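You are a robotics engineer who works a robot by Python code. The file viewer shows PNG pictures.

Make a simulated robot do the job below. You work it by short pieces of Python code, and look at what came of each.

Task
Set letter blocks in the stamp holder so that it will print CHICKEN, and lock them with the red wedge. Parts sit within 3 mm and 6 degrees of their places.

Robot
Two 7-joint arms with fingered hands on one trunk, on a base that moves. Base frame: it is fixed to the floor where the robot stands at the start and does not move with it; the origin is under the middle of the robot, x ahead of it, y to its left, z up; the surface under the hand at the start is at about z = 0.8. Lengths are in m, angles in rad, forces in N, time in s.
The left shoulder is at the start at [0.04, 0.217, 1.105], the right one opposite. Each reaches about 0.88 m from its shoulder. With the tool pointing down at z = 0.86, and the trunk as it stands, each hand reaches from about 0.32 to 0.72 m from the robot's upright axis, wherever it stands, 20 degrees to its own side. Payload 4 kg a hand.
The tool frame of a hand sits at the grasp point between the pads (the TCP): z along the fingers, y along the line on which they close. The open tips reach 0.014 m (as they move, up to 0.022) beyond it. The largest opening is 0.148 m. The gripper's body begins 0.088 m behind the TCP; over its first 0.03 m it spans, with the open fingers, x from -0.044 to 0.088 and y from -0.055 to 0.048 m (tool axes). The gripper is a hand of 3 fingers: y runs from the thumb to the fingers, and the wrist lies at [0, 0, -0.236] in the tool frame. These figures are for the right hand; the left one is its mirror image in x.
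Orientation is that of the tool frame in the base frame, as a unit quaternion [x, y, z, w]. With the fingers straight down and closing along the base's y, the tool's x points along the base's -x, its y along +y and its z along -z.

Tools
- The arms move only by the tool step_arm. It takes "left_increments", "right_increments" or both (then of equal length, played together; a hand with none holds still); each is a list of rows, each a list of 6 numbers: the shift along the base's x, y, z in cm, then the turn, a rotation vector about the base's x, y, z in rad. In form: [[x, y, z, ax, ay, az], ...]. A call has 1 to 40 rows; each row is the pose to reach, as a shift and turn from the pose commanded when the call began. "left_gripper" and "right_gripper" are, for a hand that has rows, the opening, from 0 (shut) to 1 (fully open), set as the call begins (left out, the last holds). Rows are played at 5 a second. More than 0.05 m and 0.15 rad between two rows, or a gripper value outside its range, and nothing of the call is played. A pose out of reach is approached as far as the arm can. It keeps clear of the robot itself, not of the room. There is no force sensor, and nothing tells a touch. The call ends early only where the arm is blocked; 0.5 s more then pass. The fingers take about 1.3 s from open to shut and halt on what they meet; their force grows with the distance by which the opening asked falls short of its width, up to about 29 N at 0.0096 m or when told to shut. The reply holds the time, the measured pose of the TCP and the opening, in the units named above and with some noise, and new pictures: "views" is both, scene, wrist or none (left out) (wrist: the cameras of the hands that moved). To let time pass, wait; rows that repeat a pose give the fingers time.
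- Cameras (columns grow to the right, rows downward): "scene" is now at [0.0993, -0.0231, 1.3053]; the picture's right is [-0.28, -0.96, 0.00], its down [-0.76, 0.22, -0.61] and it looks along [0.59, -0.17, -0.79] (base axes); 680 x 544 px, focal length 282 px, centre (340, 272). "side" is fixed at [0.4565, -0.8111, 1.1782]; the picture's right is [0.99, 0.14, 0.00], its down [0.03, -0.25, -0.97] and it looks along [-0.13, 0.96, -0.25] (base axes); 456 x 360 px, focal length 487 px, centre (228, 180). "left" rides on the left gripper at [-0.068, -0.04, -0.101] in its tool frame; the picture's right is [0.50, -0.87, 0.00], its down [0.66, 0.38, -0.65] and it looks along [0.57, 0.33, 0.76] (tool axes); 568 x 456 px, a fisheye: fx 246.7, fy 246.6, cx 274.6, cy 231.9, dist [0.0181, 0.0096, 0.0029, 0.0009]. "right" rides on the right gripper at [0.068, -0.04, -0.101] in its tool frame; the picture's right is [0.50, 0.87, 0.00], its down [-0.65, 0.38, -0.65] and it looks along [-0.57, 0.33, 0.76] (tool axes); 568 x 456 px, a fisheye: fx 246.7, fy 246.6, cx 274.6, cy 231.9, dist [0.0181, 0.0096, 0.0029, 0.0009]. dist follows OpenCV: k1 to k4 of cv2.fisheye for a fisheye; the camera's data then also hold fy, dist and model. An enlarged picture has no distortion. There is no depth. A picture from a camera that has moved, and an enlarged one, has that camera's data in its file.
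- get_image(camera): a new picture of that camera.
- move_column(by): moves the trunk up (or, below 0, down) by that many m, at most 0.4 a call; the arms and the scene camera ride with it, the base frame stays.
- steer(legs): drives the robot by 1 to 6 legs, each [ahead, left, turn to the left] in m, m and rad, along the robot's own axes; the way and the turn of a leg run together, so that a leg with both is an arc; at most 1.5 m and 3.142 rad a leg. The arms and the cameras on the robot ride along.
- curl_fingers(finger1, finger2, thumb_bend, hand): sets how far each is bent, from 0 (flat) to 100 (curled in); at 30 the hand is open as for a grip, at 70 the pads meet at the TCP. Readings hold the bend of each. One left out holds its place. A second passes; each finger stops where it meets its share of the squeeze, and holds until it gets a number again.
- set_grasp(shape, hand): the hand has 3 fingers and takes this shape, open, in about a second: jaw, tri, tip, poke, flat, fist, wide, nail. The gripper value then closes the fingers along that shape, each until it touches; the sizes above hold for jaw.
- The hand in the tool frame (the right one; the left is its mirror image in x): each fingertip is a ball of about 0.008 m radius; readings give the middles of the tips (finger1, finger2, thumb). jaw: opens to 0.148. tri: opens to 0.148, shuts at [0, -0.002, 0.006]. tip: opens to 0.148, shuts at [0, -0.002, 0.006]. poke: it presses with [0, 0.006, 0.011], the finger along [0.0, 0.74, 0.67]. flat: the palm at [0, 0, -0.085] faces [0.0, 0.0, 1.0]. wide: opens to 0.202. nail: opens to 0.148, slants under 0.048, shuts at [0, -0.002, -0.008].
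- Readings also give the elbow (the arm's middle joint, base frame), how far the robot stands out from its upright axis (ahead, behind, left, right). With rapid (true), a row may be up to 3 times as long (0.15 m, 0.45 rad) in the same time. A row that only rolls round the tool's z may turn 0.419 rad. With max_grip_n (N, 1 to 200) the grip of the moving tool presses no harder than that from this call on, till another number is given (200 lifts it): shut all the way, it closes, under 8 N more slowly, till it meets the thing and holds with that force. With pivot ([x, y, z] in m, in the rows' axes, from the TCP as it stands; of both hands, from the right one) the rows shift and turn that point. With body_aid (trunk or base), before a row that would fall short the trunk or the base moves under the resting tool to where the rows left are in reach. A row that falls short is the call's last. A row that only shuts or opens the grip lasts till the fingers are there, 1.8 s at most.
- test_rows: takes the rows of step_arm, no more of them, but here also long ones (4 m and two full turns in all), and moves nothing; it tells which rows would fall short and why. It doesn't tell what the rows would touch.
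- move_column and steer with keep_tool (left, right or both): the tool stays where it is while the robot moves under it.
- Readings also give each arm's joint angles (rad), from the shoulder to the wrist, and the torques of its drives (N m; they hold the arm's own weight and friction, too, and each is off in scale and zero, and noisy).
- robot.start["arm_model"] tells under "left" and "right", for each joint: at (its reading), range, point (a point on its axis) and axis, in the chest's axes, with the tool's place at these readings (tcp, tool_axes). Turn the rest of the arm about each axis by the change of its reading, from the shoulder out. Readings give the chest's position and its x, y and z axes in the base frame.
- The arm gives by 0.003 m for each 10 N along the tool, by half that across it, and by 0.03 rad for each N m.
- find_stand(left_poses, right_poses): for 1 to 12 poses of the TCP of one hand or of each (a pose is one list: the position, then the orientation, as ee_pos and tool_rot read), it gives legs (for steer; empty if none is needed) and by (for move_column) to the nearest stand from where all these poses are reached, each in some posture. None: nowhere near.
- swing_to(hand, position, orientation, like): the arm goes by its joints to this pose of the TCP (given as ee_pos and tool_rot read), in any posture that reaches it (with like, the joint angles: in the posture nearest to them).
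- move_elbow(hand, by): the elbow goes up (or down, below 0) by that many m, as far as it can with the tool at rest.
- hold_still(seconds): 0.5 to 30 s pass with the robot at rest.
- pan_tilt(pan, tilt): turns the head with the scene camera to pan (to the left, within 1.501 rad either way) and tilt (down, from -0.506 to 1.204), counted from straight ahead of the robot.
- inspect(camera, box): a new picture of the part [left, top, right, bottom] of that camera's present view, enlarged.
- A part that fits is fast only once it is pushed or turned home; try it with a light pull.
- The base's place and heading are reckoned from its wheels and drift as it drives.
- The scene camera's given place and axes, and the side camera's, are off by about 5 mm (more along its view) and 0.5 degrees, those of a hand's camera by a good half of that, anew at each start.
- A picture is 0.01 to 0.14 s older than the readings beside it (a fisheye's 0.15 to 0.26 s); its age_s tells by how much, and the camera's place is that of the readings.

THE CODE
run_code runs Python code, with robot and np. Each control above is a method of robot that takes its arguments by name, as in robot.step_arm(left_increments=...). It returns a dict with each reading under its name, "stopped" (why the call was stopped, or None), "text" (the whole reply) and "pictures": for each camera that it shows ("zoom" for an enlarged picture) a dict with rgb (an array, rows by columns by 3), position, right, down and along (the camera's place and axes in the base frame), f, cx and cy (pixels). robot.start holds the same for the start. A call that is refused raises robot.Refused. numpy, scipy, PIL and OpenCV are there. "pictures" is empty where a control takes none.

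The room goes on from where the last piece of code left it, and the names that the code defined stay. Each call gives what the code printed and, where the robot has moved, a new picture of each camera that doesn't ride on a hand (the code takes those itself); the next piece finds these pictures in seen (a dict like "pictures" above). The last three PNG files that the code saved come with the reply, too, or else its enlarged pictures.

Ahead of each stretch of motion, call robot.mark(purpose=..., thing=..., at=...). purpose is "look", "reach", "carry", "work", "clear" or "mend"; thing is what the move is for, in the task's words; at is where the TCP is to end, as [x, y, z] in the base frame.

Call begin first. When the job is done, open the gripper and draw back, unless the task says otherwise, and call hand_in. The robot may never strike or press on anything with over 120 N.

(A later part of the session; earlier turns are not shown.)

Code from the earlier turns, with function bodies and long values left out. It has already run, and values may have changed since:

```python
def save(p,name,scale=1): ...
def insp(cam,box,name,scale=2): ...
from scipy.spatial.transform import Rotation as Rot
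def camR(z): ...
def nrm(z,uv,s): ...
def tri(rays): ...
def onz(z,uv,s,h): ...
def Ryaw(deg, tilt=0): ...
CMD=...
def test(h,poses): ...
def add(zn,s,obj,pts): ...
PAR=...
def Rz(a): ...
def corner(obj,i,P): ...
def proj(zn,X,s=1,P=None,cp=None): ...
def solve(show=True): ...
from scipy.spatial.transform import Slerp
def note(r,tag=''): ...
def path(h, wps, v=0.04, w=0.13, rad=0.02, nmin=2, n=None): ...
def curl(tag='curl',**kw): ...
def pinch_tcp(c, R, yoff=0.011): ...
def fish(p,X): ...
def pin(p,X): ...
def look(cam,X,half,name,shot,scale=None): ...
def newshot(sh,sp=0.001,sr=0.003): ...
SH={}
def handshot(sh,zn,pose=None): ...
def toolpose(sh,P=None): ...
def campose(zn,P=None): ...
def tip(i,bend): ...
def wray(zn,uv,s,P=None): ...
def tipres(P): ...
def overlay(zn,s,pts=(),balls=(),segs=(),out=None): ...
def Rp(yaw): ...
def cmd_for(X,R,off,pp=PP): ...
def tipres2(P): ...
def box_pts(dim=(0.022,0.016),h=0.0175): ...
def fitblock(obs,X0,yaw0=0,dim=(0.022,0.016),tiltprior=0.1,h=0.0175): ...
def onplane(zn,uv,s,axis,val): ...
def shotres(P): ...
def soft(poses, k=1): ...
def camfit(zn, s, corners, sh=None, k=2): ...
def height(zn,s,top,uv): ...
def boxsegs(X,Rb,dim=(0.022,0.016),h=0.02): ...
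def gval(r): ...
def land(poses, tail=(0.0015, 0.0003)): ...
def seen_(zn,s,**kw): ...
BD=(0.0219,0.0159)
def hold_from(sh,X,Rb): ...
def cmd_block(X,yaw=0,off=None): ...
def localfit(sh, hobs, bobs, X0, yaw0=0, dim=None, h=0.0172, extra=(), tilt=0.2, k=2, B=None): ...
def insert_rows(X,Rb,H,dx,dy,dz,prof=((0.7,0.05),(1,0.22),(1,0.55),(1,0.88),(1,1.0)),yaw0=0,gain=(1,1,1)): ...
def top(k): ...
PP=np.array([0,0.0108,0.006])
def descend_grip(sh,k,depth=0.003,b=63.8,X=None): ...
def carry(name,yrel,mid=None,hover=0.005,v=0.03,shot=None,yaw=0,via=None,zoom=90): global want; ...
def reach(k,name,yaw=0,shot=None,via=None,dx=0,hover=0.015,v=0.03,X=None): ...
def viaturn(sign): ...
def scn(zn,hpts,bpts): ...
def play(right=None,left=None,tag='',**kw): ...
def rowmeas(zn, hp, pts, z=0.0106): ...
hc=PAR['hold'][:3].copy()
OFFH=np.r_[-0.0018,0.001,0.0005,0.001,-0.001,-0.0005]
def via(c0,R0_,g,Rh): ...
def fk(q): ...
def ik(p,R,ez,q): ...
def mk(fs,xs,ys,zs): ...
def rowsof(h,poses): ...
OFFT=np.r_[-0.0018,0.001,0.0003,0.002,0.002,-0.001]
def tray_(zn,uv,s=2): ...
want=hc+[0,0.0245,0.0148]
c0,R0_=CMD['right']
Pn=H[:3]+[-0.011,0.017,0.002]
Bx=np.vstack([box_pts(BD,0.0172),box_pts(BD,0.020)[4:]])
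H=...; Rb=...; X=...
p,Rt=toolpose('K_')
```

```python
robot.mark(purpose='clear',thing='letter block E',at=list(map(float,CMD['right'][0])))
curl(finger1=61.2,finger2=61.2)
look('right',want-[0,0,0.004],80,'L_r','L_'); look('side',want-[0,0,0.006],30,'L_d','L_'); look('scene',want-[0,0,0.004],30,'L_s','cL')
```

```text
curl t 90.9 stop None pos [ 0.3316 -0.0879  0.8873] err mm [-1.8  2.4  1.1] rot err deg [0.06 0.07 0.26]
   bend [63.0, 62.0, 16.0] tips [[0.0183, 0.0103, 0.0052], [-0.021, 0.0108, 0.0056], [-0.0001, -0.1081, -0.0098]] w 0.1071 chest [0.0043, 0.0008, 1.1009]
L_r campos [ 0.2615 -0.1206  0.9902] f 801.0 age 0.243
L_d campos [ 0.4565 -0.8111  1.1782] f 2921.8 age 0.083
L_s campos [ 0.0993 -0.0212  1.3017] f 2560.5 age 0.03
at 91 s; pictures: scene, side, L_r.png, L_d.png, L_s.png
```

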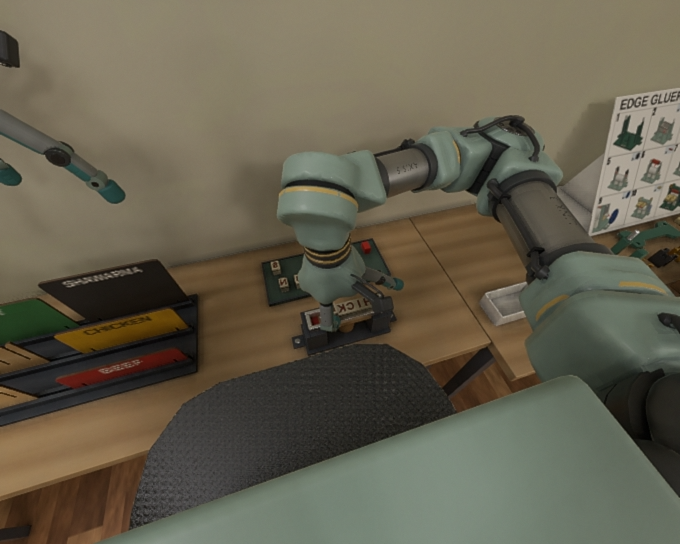

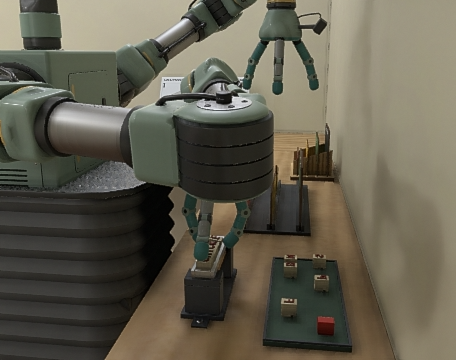

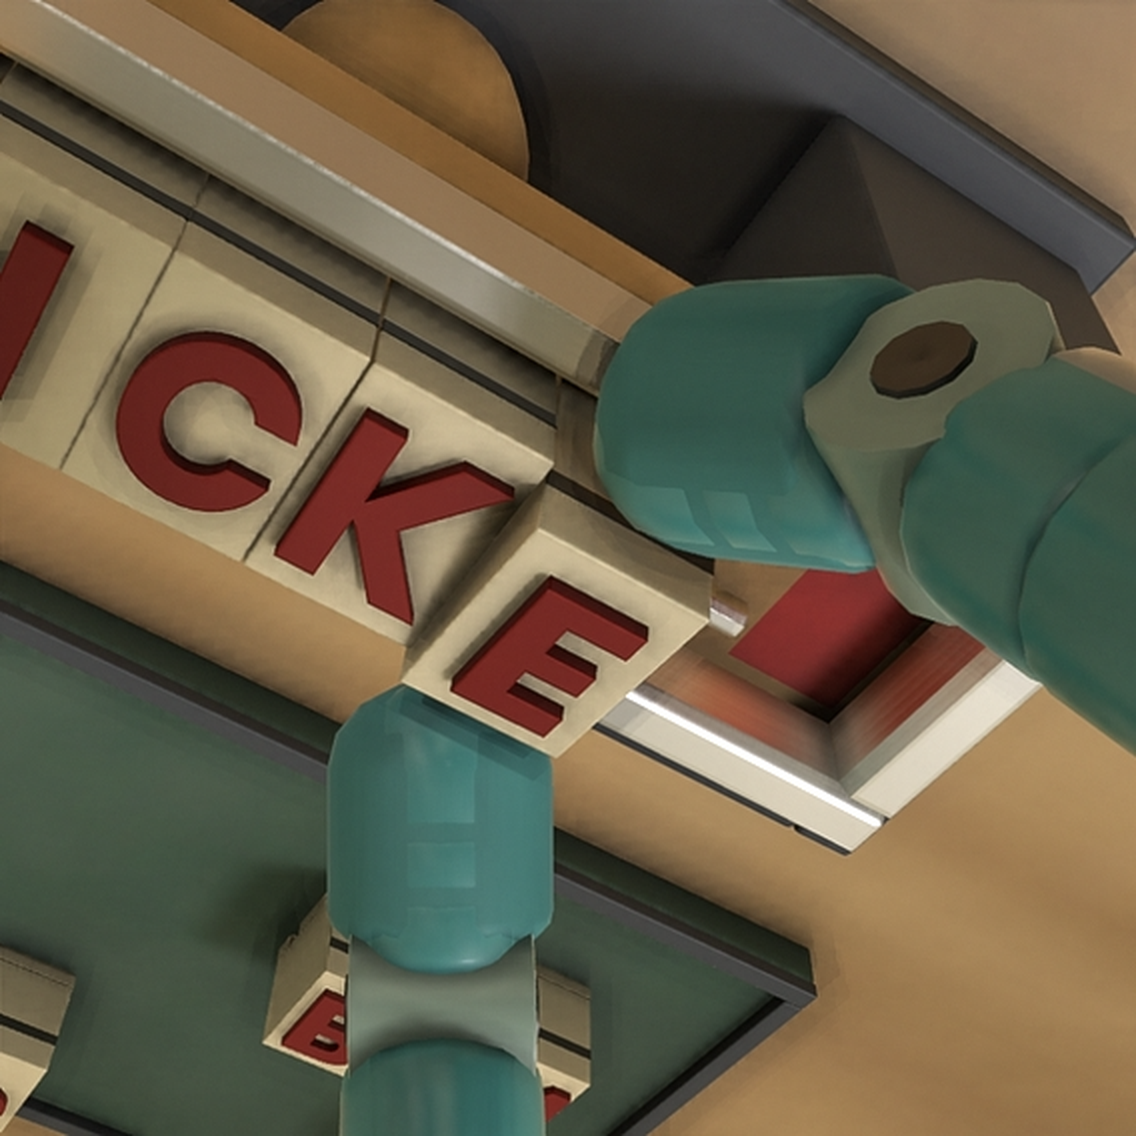

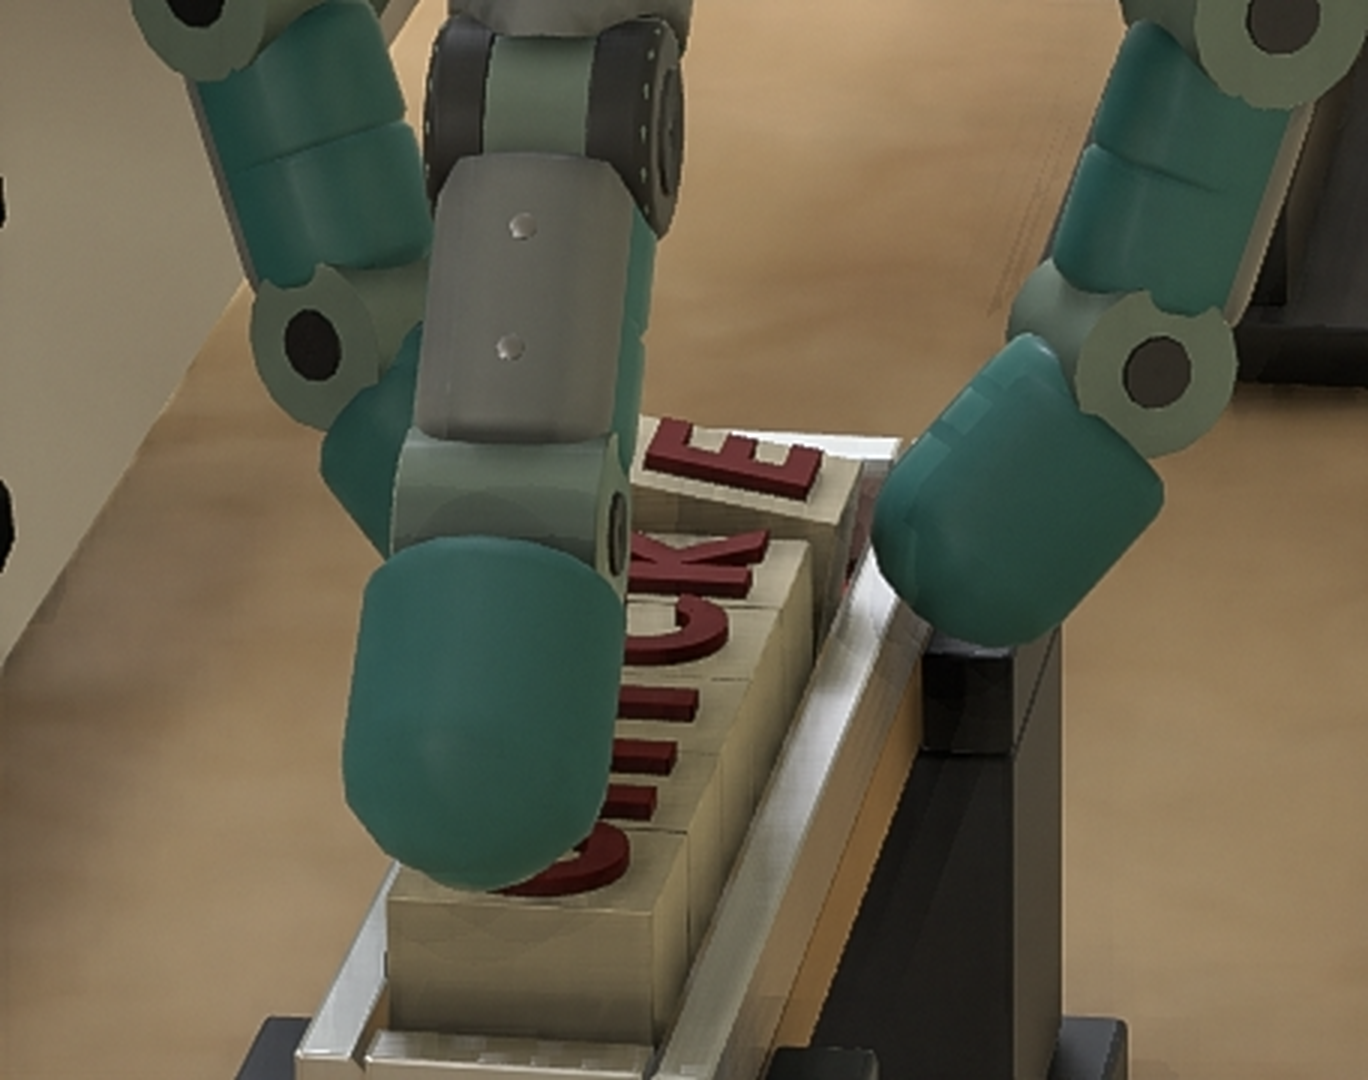

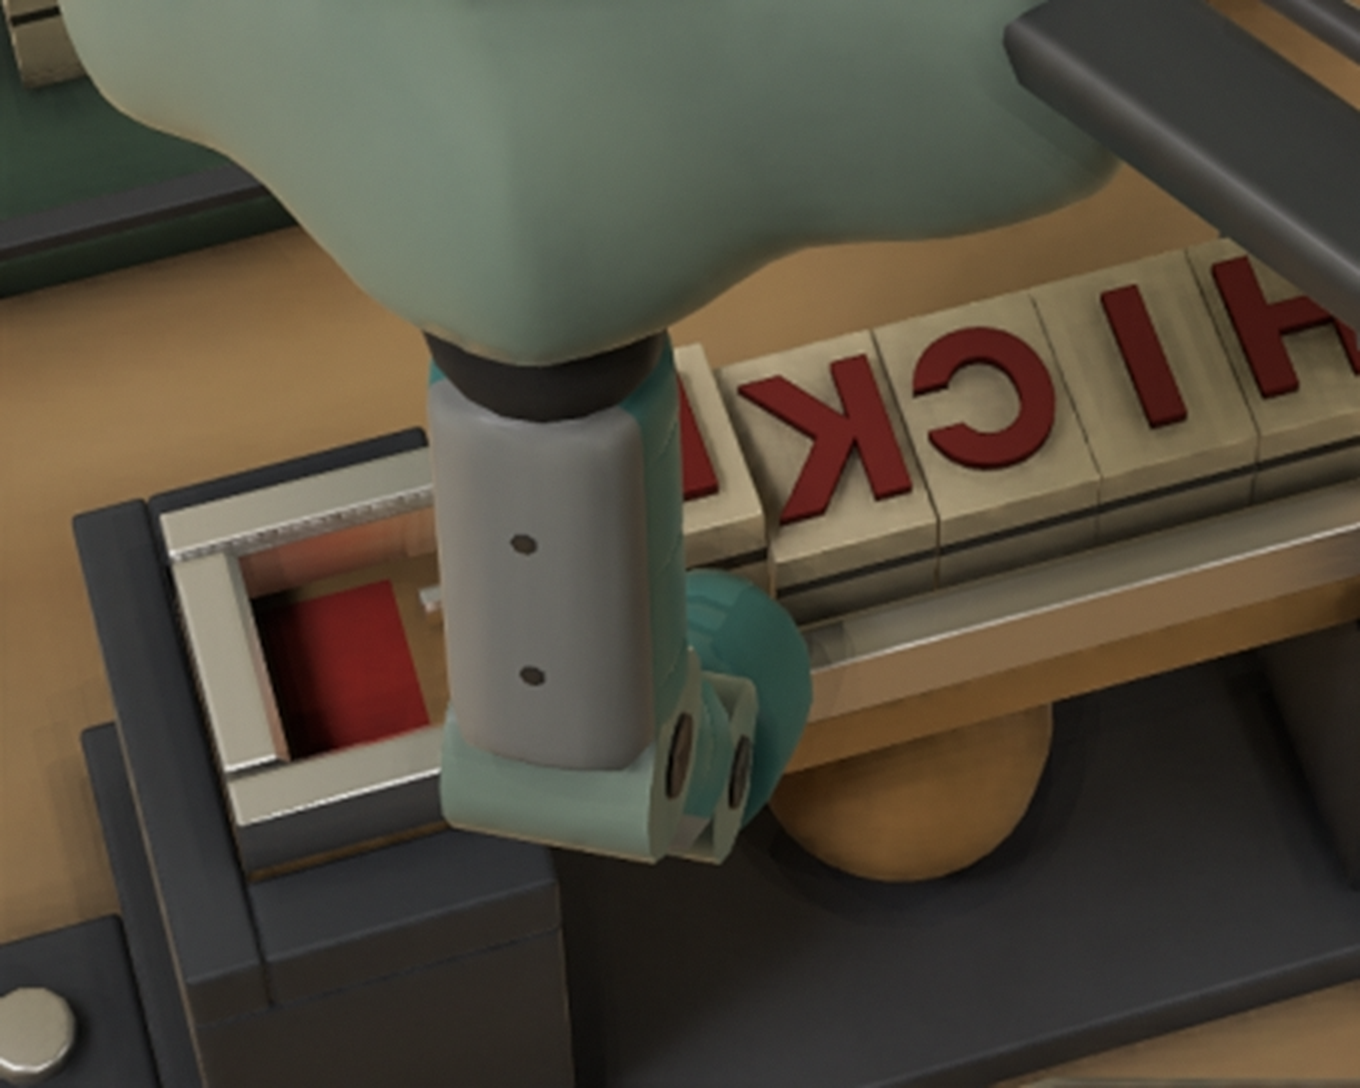

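```python
look('right',want-[0,0,0.004],60,'L2_r','L_'); look('side',want-[0.004,0,0.008],22,'L2_d','L_')
r=robot.get_image(camera='scene'); print(r['text'][:1500])
```

```text
L2_r campos [ 0.2615 -0.1206  0.9902] f 1106.4 age 0.243
L2_d campos [ 0.4565 -0.8111  1.1782] f 3984.3 age 0.083
taken
at 91 s; pictures: L2_r.png, L2_d.png
```

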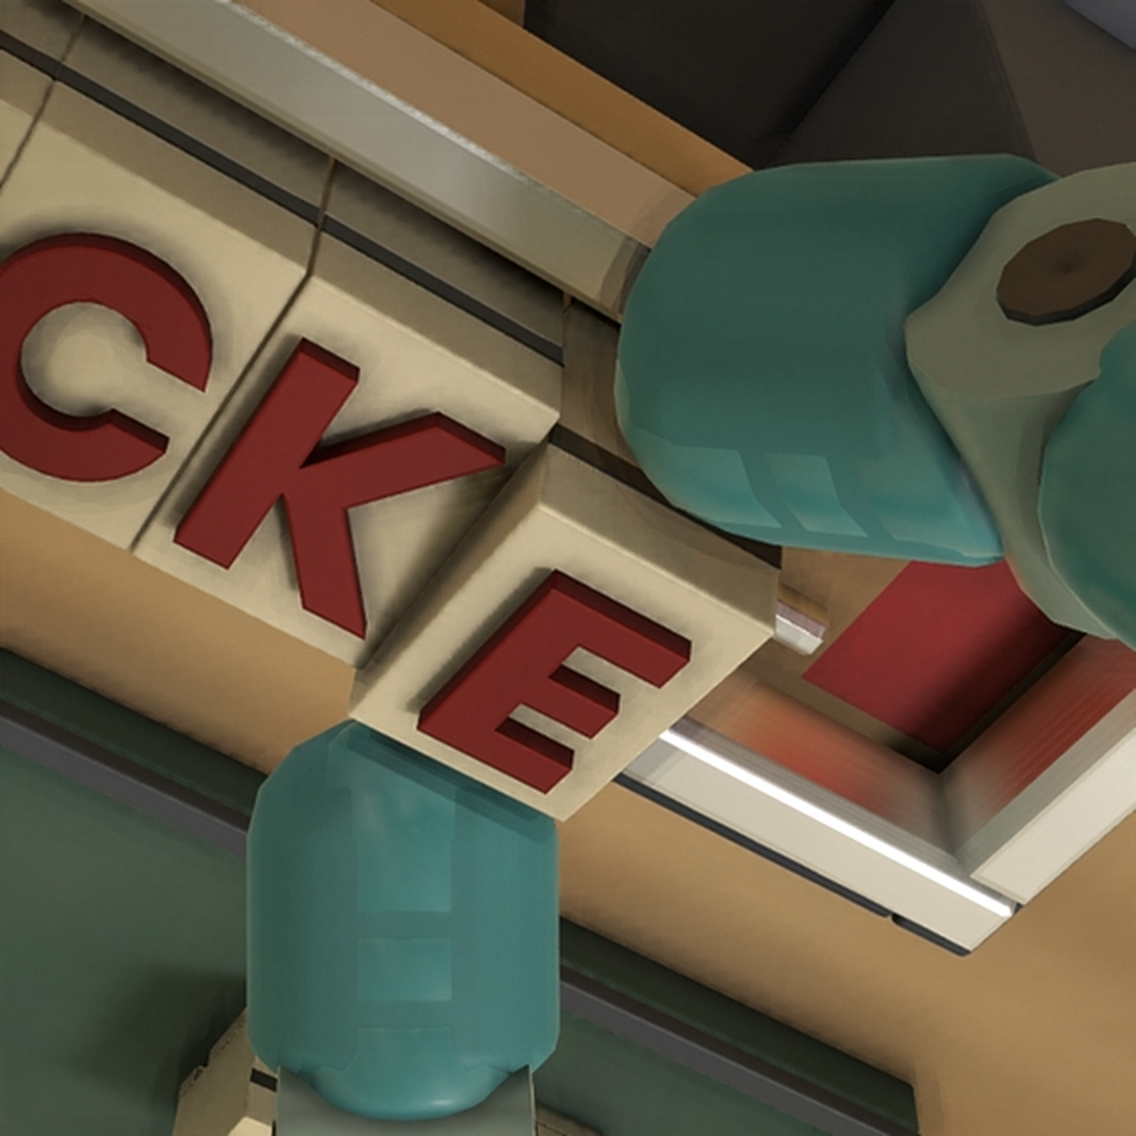

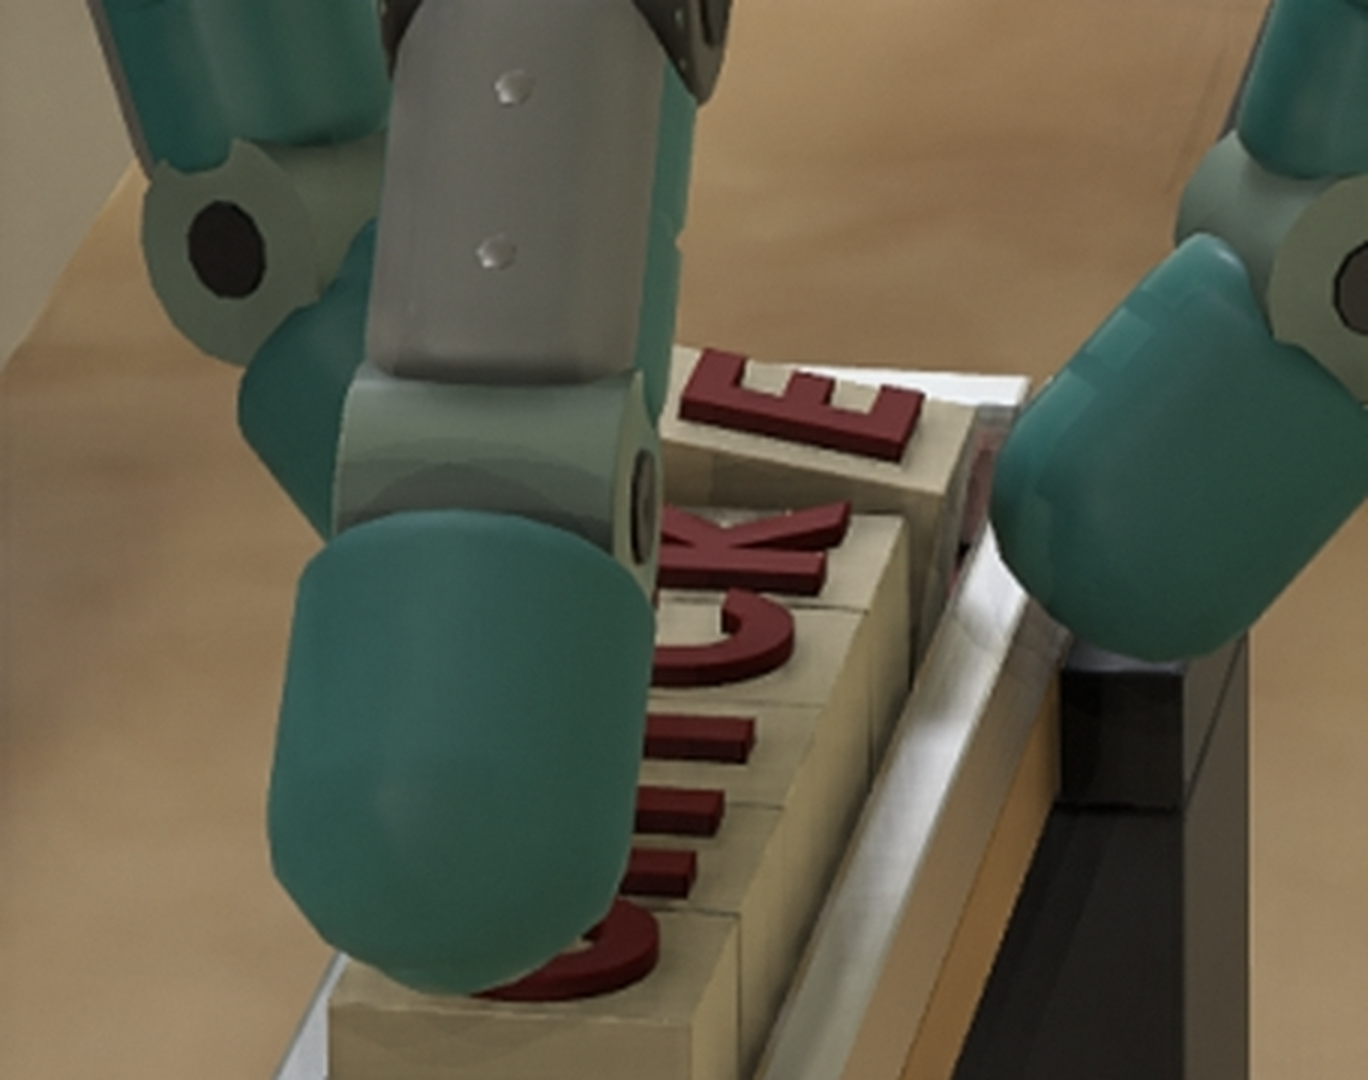

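```python
c0,R0_=CMD['right']
robot.mark(purpose='mend',thing='letter block E',at=list(map(float,c0+[-0.003,0,0.0012])))
play(right=[(c0+[-0.001,0,0.0009],R0_),(c0+[-0.0024,0,0.0012],R0_),(c0+[-0.003,0,0.0012],R0_)],tag='freeE')
look('right',want-[0,0,0.004],80,'M_r','M_'); look('side',want-[0,0,0.006],30,'M_d','M_')
```

```text
freeE t 92.1 stop None pos [ 0.3296 -0.0885  0.8887] err mm [-0.8  1.8  1.3] rot err deg [0.06 0.07 0.26]
   bend [61.0, 61.0, 16.0] tips [[0.0224, 0.0126, 0.0062], [-0.0206, 0.0121, 0.0054], [-0.0001, -0.1081, -0.0098]] w 0.1093 chest [0.0042, 0.0011, 1.1002]
M_r campos [ 0.2585 -0.1213  0.991 ] f 802.7 age 0.243
M_d campos [ 0.4565 -0.8111  1.1782] f 2921.8 age 0.083
at 92 s; pictures: scene, side, M_r.png, M_d.png
```

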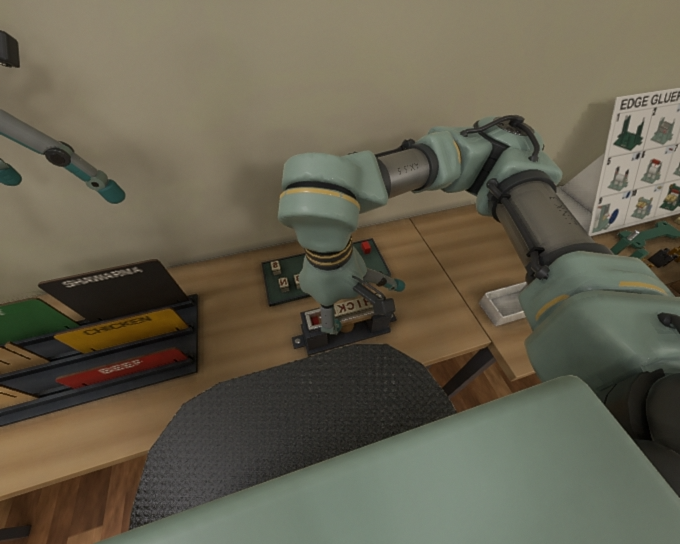

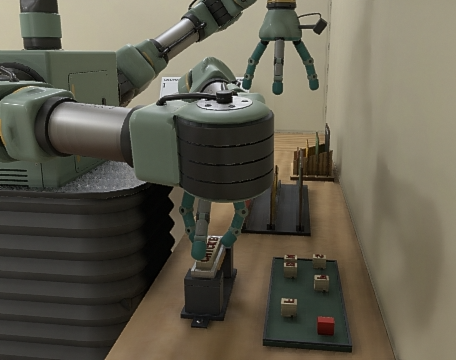

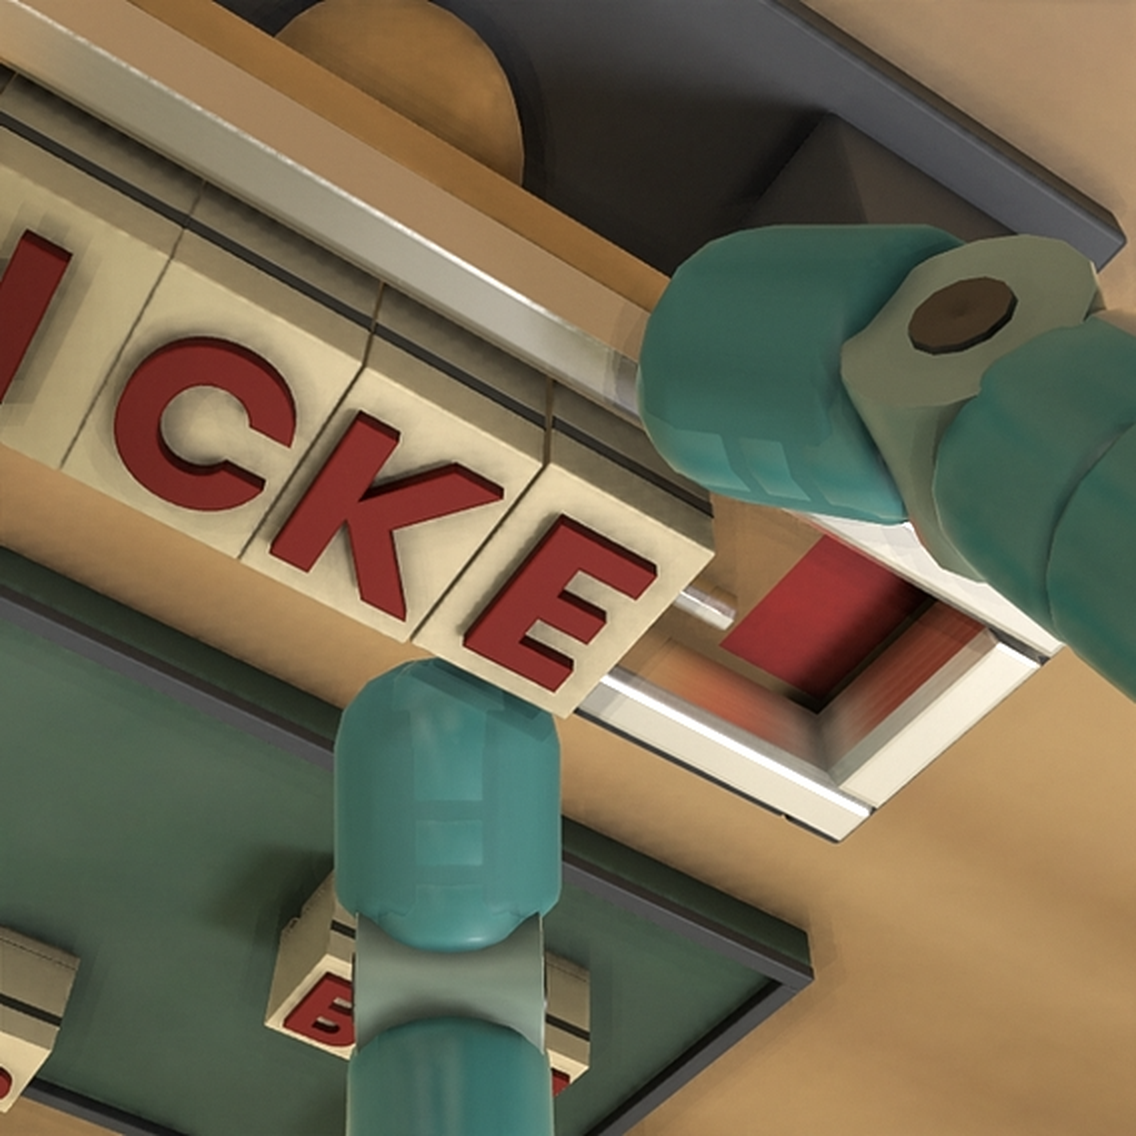

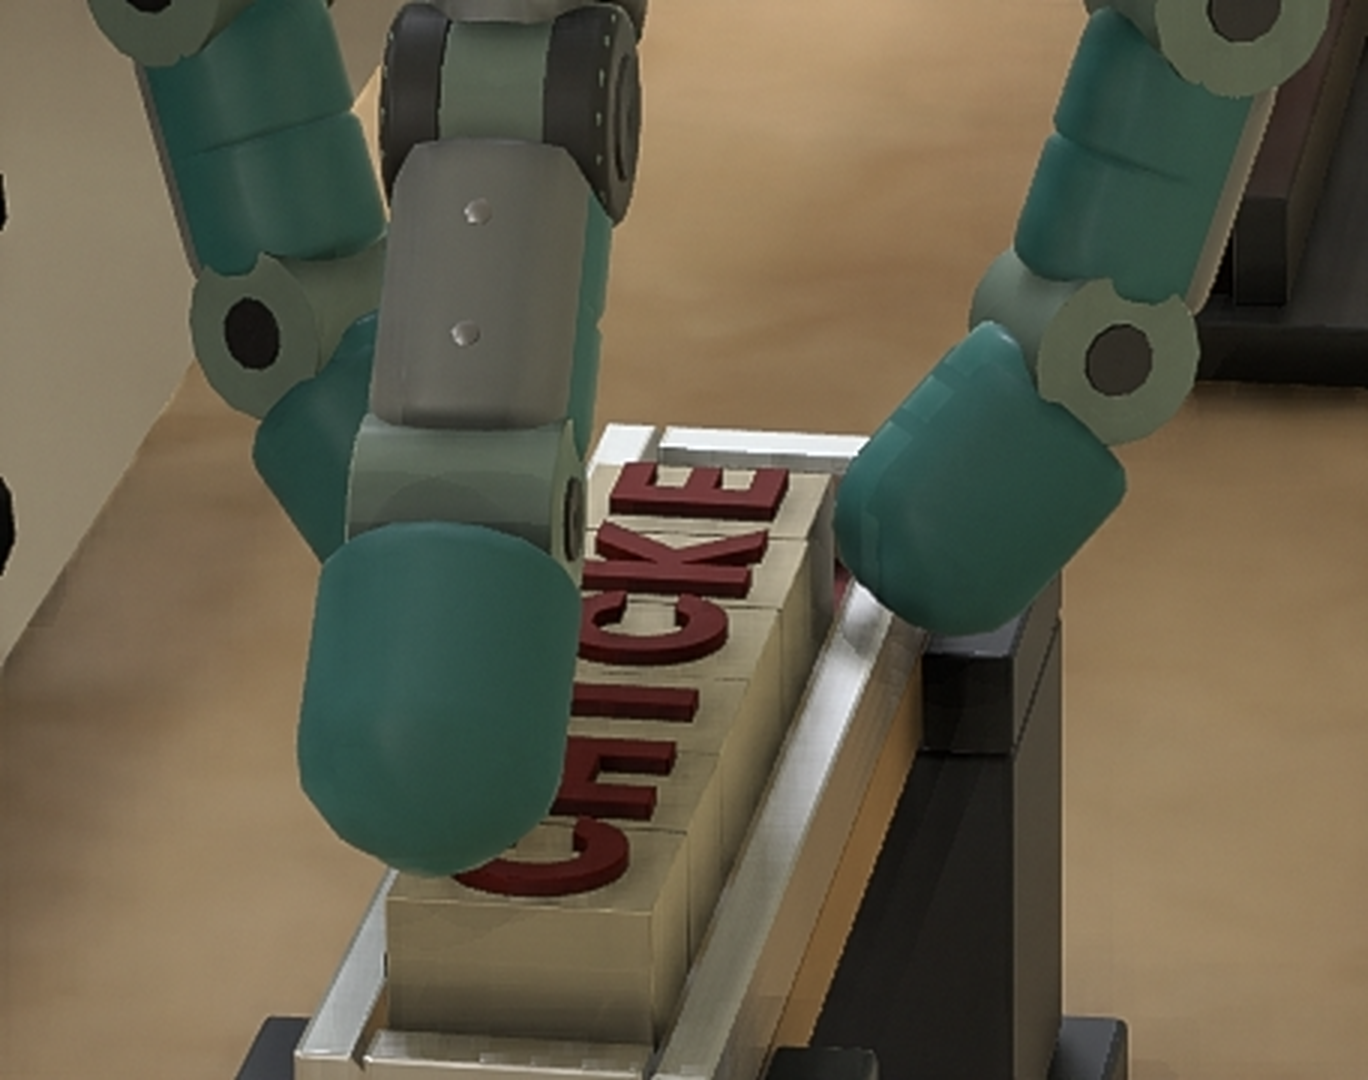

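```python
look('scene',hc+[0,0.01,0.005],45,'M_s','cM')
print(OFFT,OFFH,PAR['off'])
for k in PAR:
    if k.startswith('T_'): print(k,(PAR[k][:3]*1000).round(1),np.degrees(PAR[k][3:]).round(2), SH[k[2:]]['pc'] if k[2:] in SH else '')
```

```text
M_s campos [ 0.0996 -0.0211  1.3017] f 1699.4 age 0.031
[-0.0018  0.001   0.0003  0.002   0.002  -0.001 ] [-0.0018  0.001   0.0005  0.001  -0.001  -0.0005] [-0.0014  0.001   0.0003  0.0006  0.002  -0.0011]
T_r0 [-0.6  0.8 -0.1] [ 0.06  0.13 -0.04] [ 0.3436 -0.295   1.1484]
T_a [-1.6  0.3 -1. ] [ 0.12  0.16 -0.1 ] [ 0.4559 -0.0842  0.872 ]
T_b [-0.9  1.2  0.7] [-0.08  0.24 -0.09] [ 0.4567 -0.0838  0.833 ]
T_c [-1.1  0.5  0.2] [-0.07  0.23 -0.07] [ 0.4561 -0.0845  0.8309]
T_d [-0.5  1.1  4.9] [ 0.09 -0.17 -0.17] [ 0.3309 -0.1689  0.8992]
T_e [-1.9  0.8  1.6] [ 0.09 -0.07 -0.11] [ 0.3318 -0.1682  0.8933]
T_i [-2.2  1.7 -0.3] [-0.02  0.13  0.05] [ 0.4669 -0.1307  0.8452]
T_j [-2.2  0.8 -0.1] [ 0.01  0.19 -0.  ] [ 0.4681 -0.132   0.8318]
T_n [-1.6  1.4 -0.3] [0.14 0.04 0.04] [ 0.5066 -0.1363  0.85  ]
T_r [-1.5  1.4  0.2] [ 0.12  0.16 -0.21] [ 0.5065 -0.1781  0.8469]
T_A [-1.9  1.7 -0. ] [-0.08  0.25 -0.04] [ 0.4563 -0.1993  0.8468]
T_F [-0.6  0.4  1.9] [ 0.09  0.02 -0.24] [ 0.5071 -0.0521  0.8467]
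T_G [-1.8  1.1 -0.1] [ 0.16  0.   -0.19] [ 0.5058 -0.0513  0.8296]
T_H [-2.4  1.9  0.9] [-0.11 -0.08 -0.19] [ 0.3319 -0.0859  0.8966]
T_J [-4.1  1.1  1.6] [ 0.13 -0.04  0.23] [ 0.3319 -0.0903  0.8877]
T_K_ [-2.2  1.7  1.9] [0.05 0.26 0.37] [ 0.3334 -0.0903  0.8862]
at 92 s; pictures: M_s.png
```

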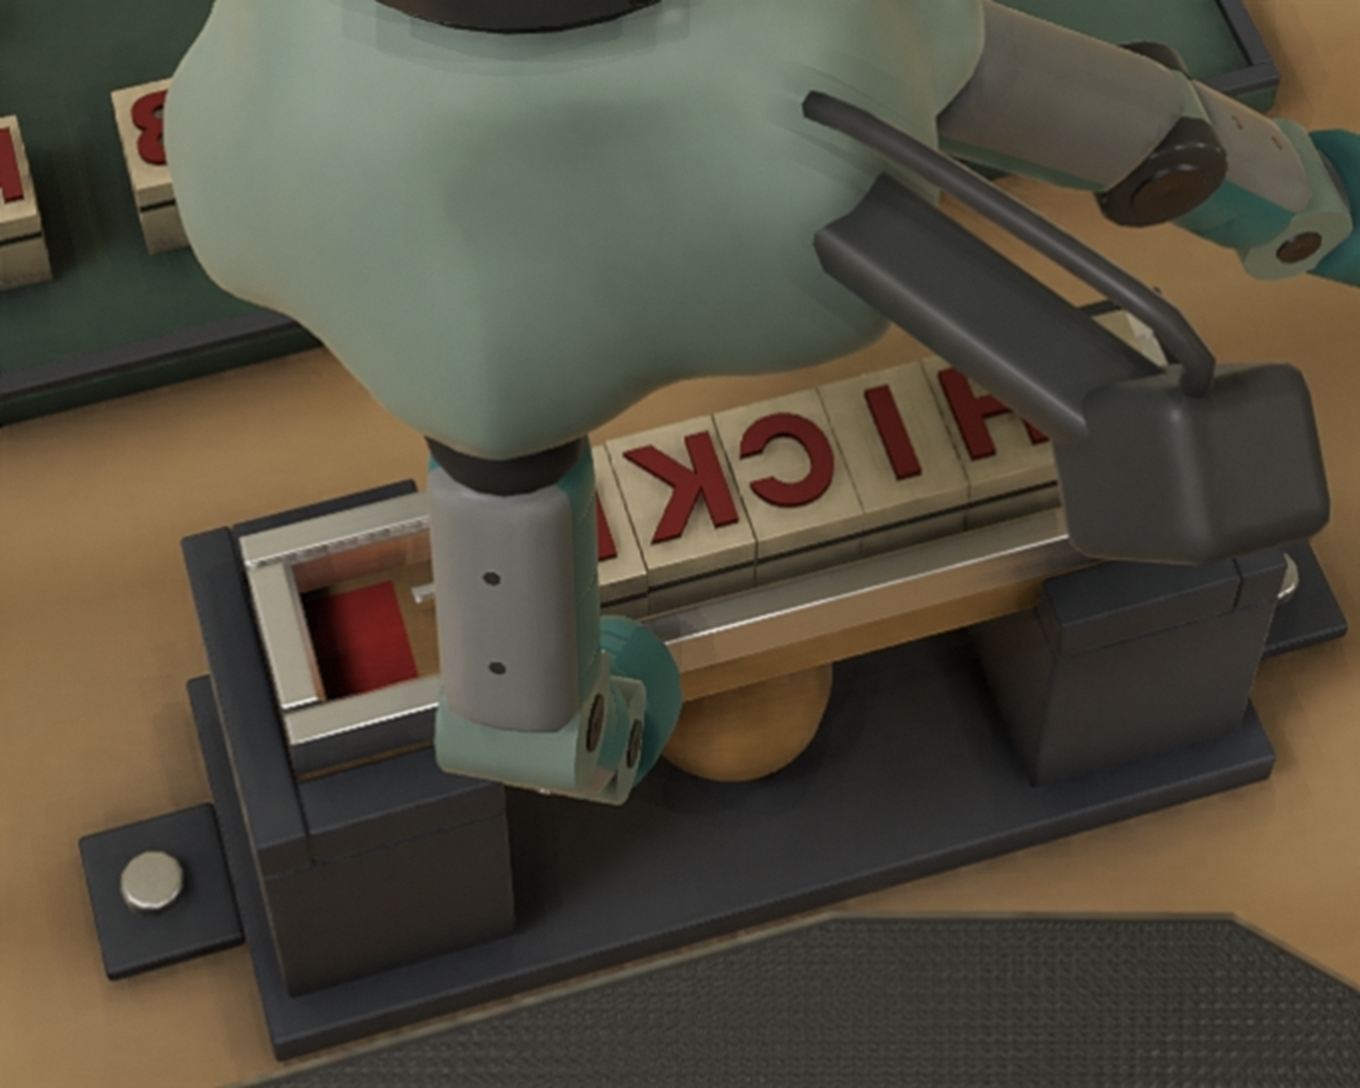

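```python
X=top('N'); Rg=Rp(np.degrees(PAR['N'][2])); g=cmd_for(X+[-0.0002,0,-0.003],Rg,np.array([-0.0018,0.0013,0.0]),PP); c0,R0_=CMD['right']
wps=[(c0+[0,0,0.03],R0_),([0.405,0.5*c0[1]+0.5*g[1],0.910],Slerp([0,1],Rot.concatenate([R0_,Rg]))(0.6)),(g+[-0.002,0,0.040],Rg),(g+[0,0,0.012],Rg)]
pr=path('right',wps,v=0.03,rad=0.02)
pr=pr[:-1]+[(g+[0,0,z],Rg) for z in (0.013,0.007,0.0028,0.0006,0.0)]
print(np.round([p for p,_ in pr],4))
t=robot.test_rows(right_increments=rowsof('right',pr))['text']; print(t)
```

```text
[[ 0.3304 -0.0903  0.8931]
 [ 0.3313 -0.0898  0.909 ]
 [ 0.3481 -0.0819  0.9157]
 [ 0.3736 -0.0697  0.9131]
 [ 0.3986 -0.0575  0.9096]
 [ 0.42   -0.044   0.8984]
 [ 0.4394 -0.03    0.8833]
 [ 0.4538 -0.02    0.8658]
 [ 0.4558 -0.0193  0.8495]
 [ 0.4562 -0.0193  0.8448]
 [ 0.4562 -0.0193  0.8388]
 [ 0.4562 -0.0193  0.8346]
 [ 0.4562 -0.0193  0.8324]
 [ 0.4562 -0.0193  0.8318]]
every row is in reach
right fingertips at the last pose, as now bent (base frame): [[0.433, -0.006, 0.826], [0.476, -0.006, 0.826], [0.455, -0.126, 0.848]]
at 92 s; pictures: scene, side
```

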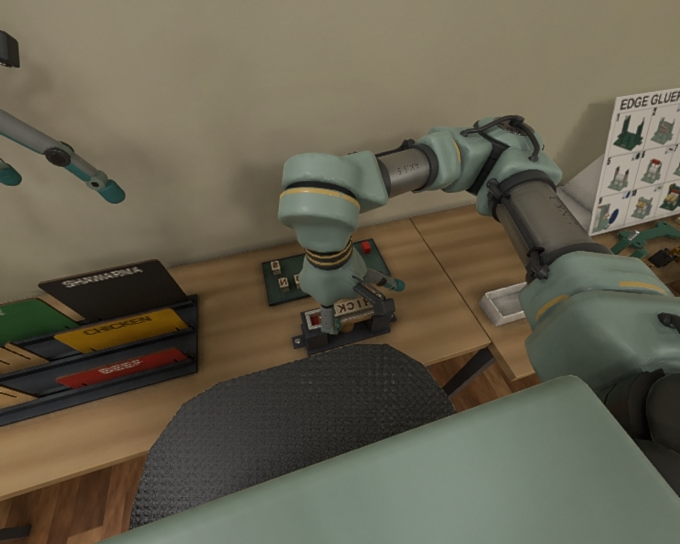

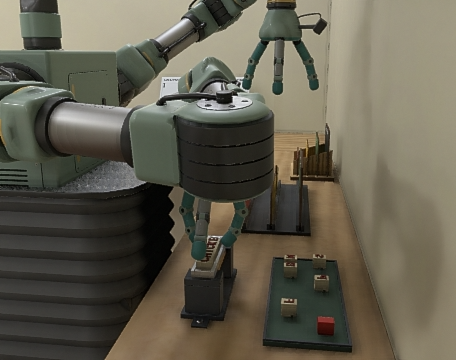

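```python
robot.mark(purpose='reach',thing='letter block N',at=list(map(float,g)))
play(right=pr,tag='atN')
look('right',top('N'),100,'N_r','N_'); look('side',top('N'),30,'N_d','N_'); look('scene',hc+[0,0.0,0.005],45,'N_s','cN')
```

```text
atN t 95.1 stop None pos [ 0.4546 -0.018   0.8326] err mm [-1.6  1.3  0.8] rot err deg [-0.21  0.    0.13]
   bend [61.0, 61.0, 16.0] tips [[0.0224, 0.0126, 0.0062], [-0.0222, 0.0114, 0.0065], [-0.0001, -0.1081, -0.0098]] w 0.1092 chest [0.0045, 0.0014, 1.1002]
N_r campos [ 0.3864 -0.0525  0.9353] f 613.0 age 0.245
N_d campos [ 0.4565 -0.8111  1.1782] f 2921.8 age 0.085
N_s campos [ 0.1    -0.0208  1.3017] f 1699.4 age 0.032
at 95 s; pictures: scene, side, N_r.png, N_d.png, N_s.png
```

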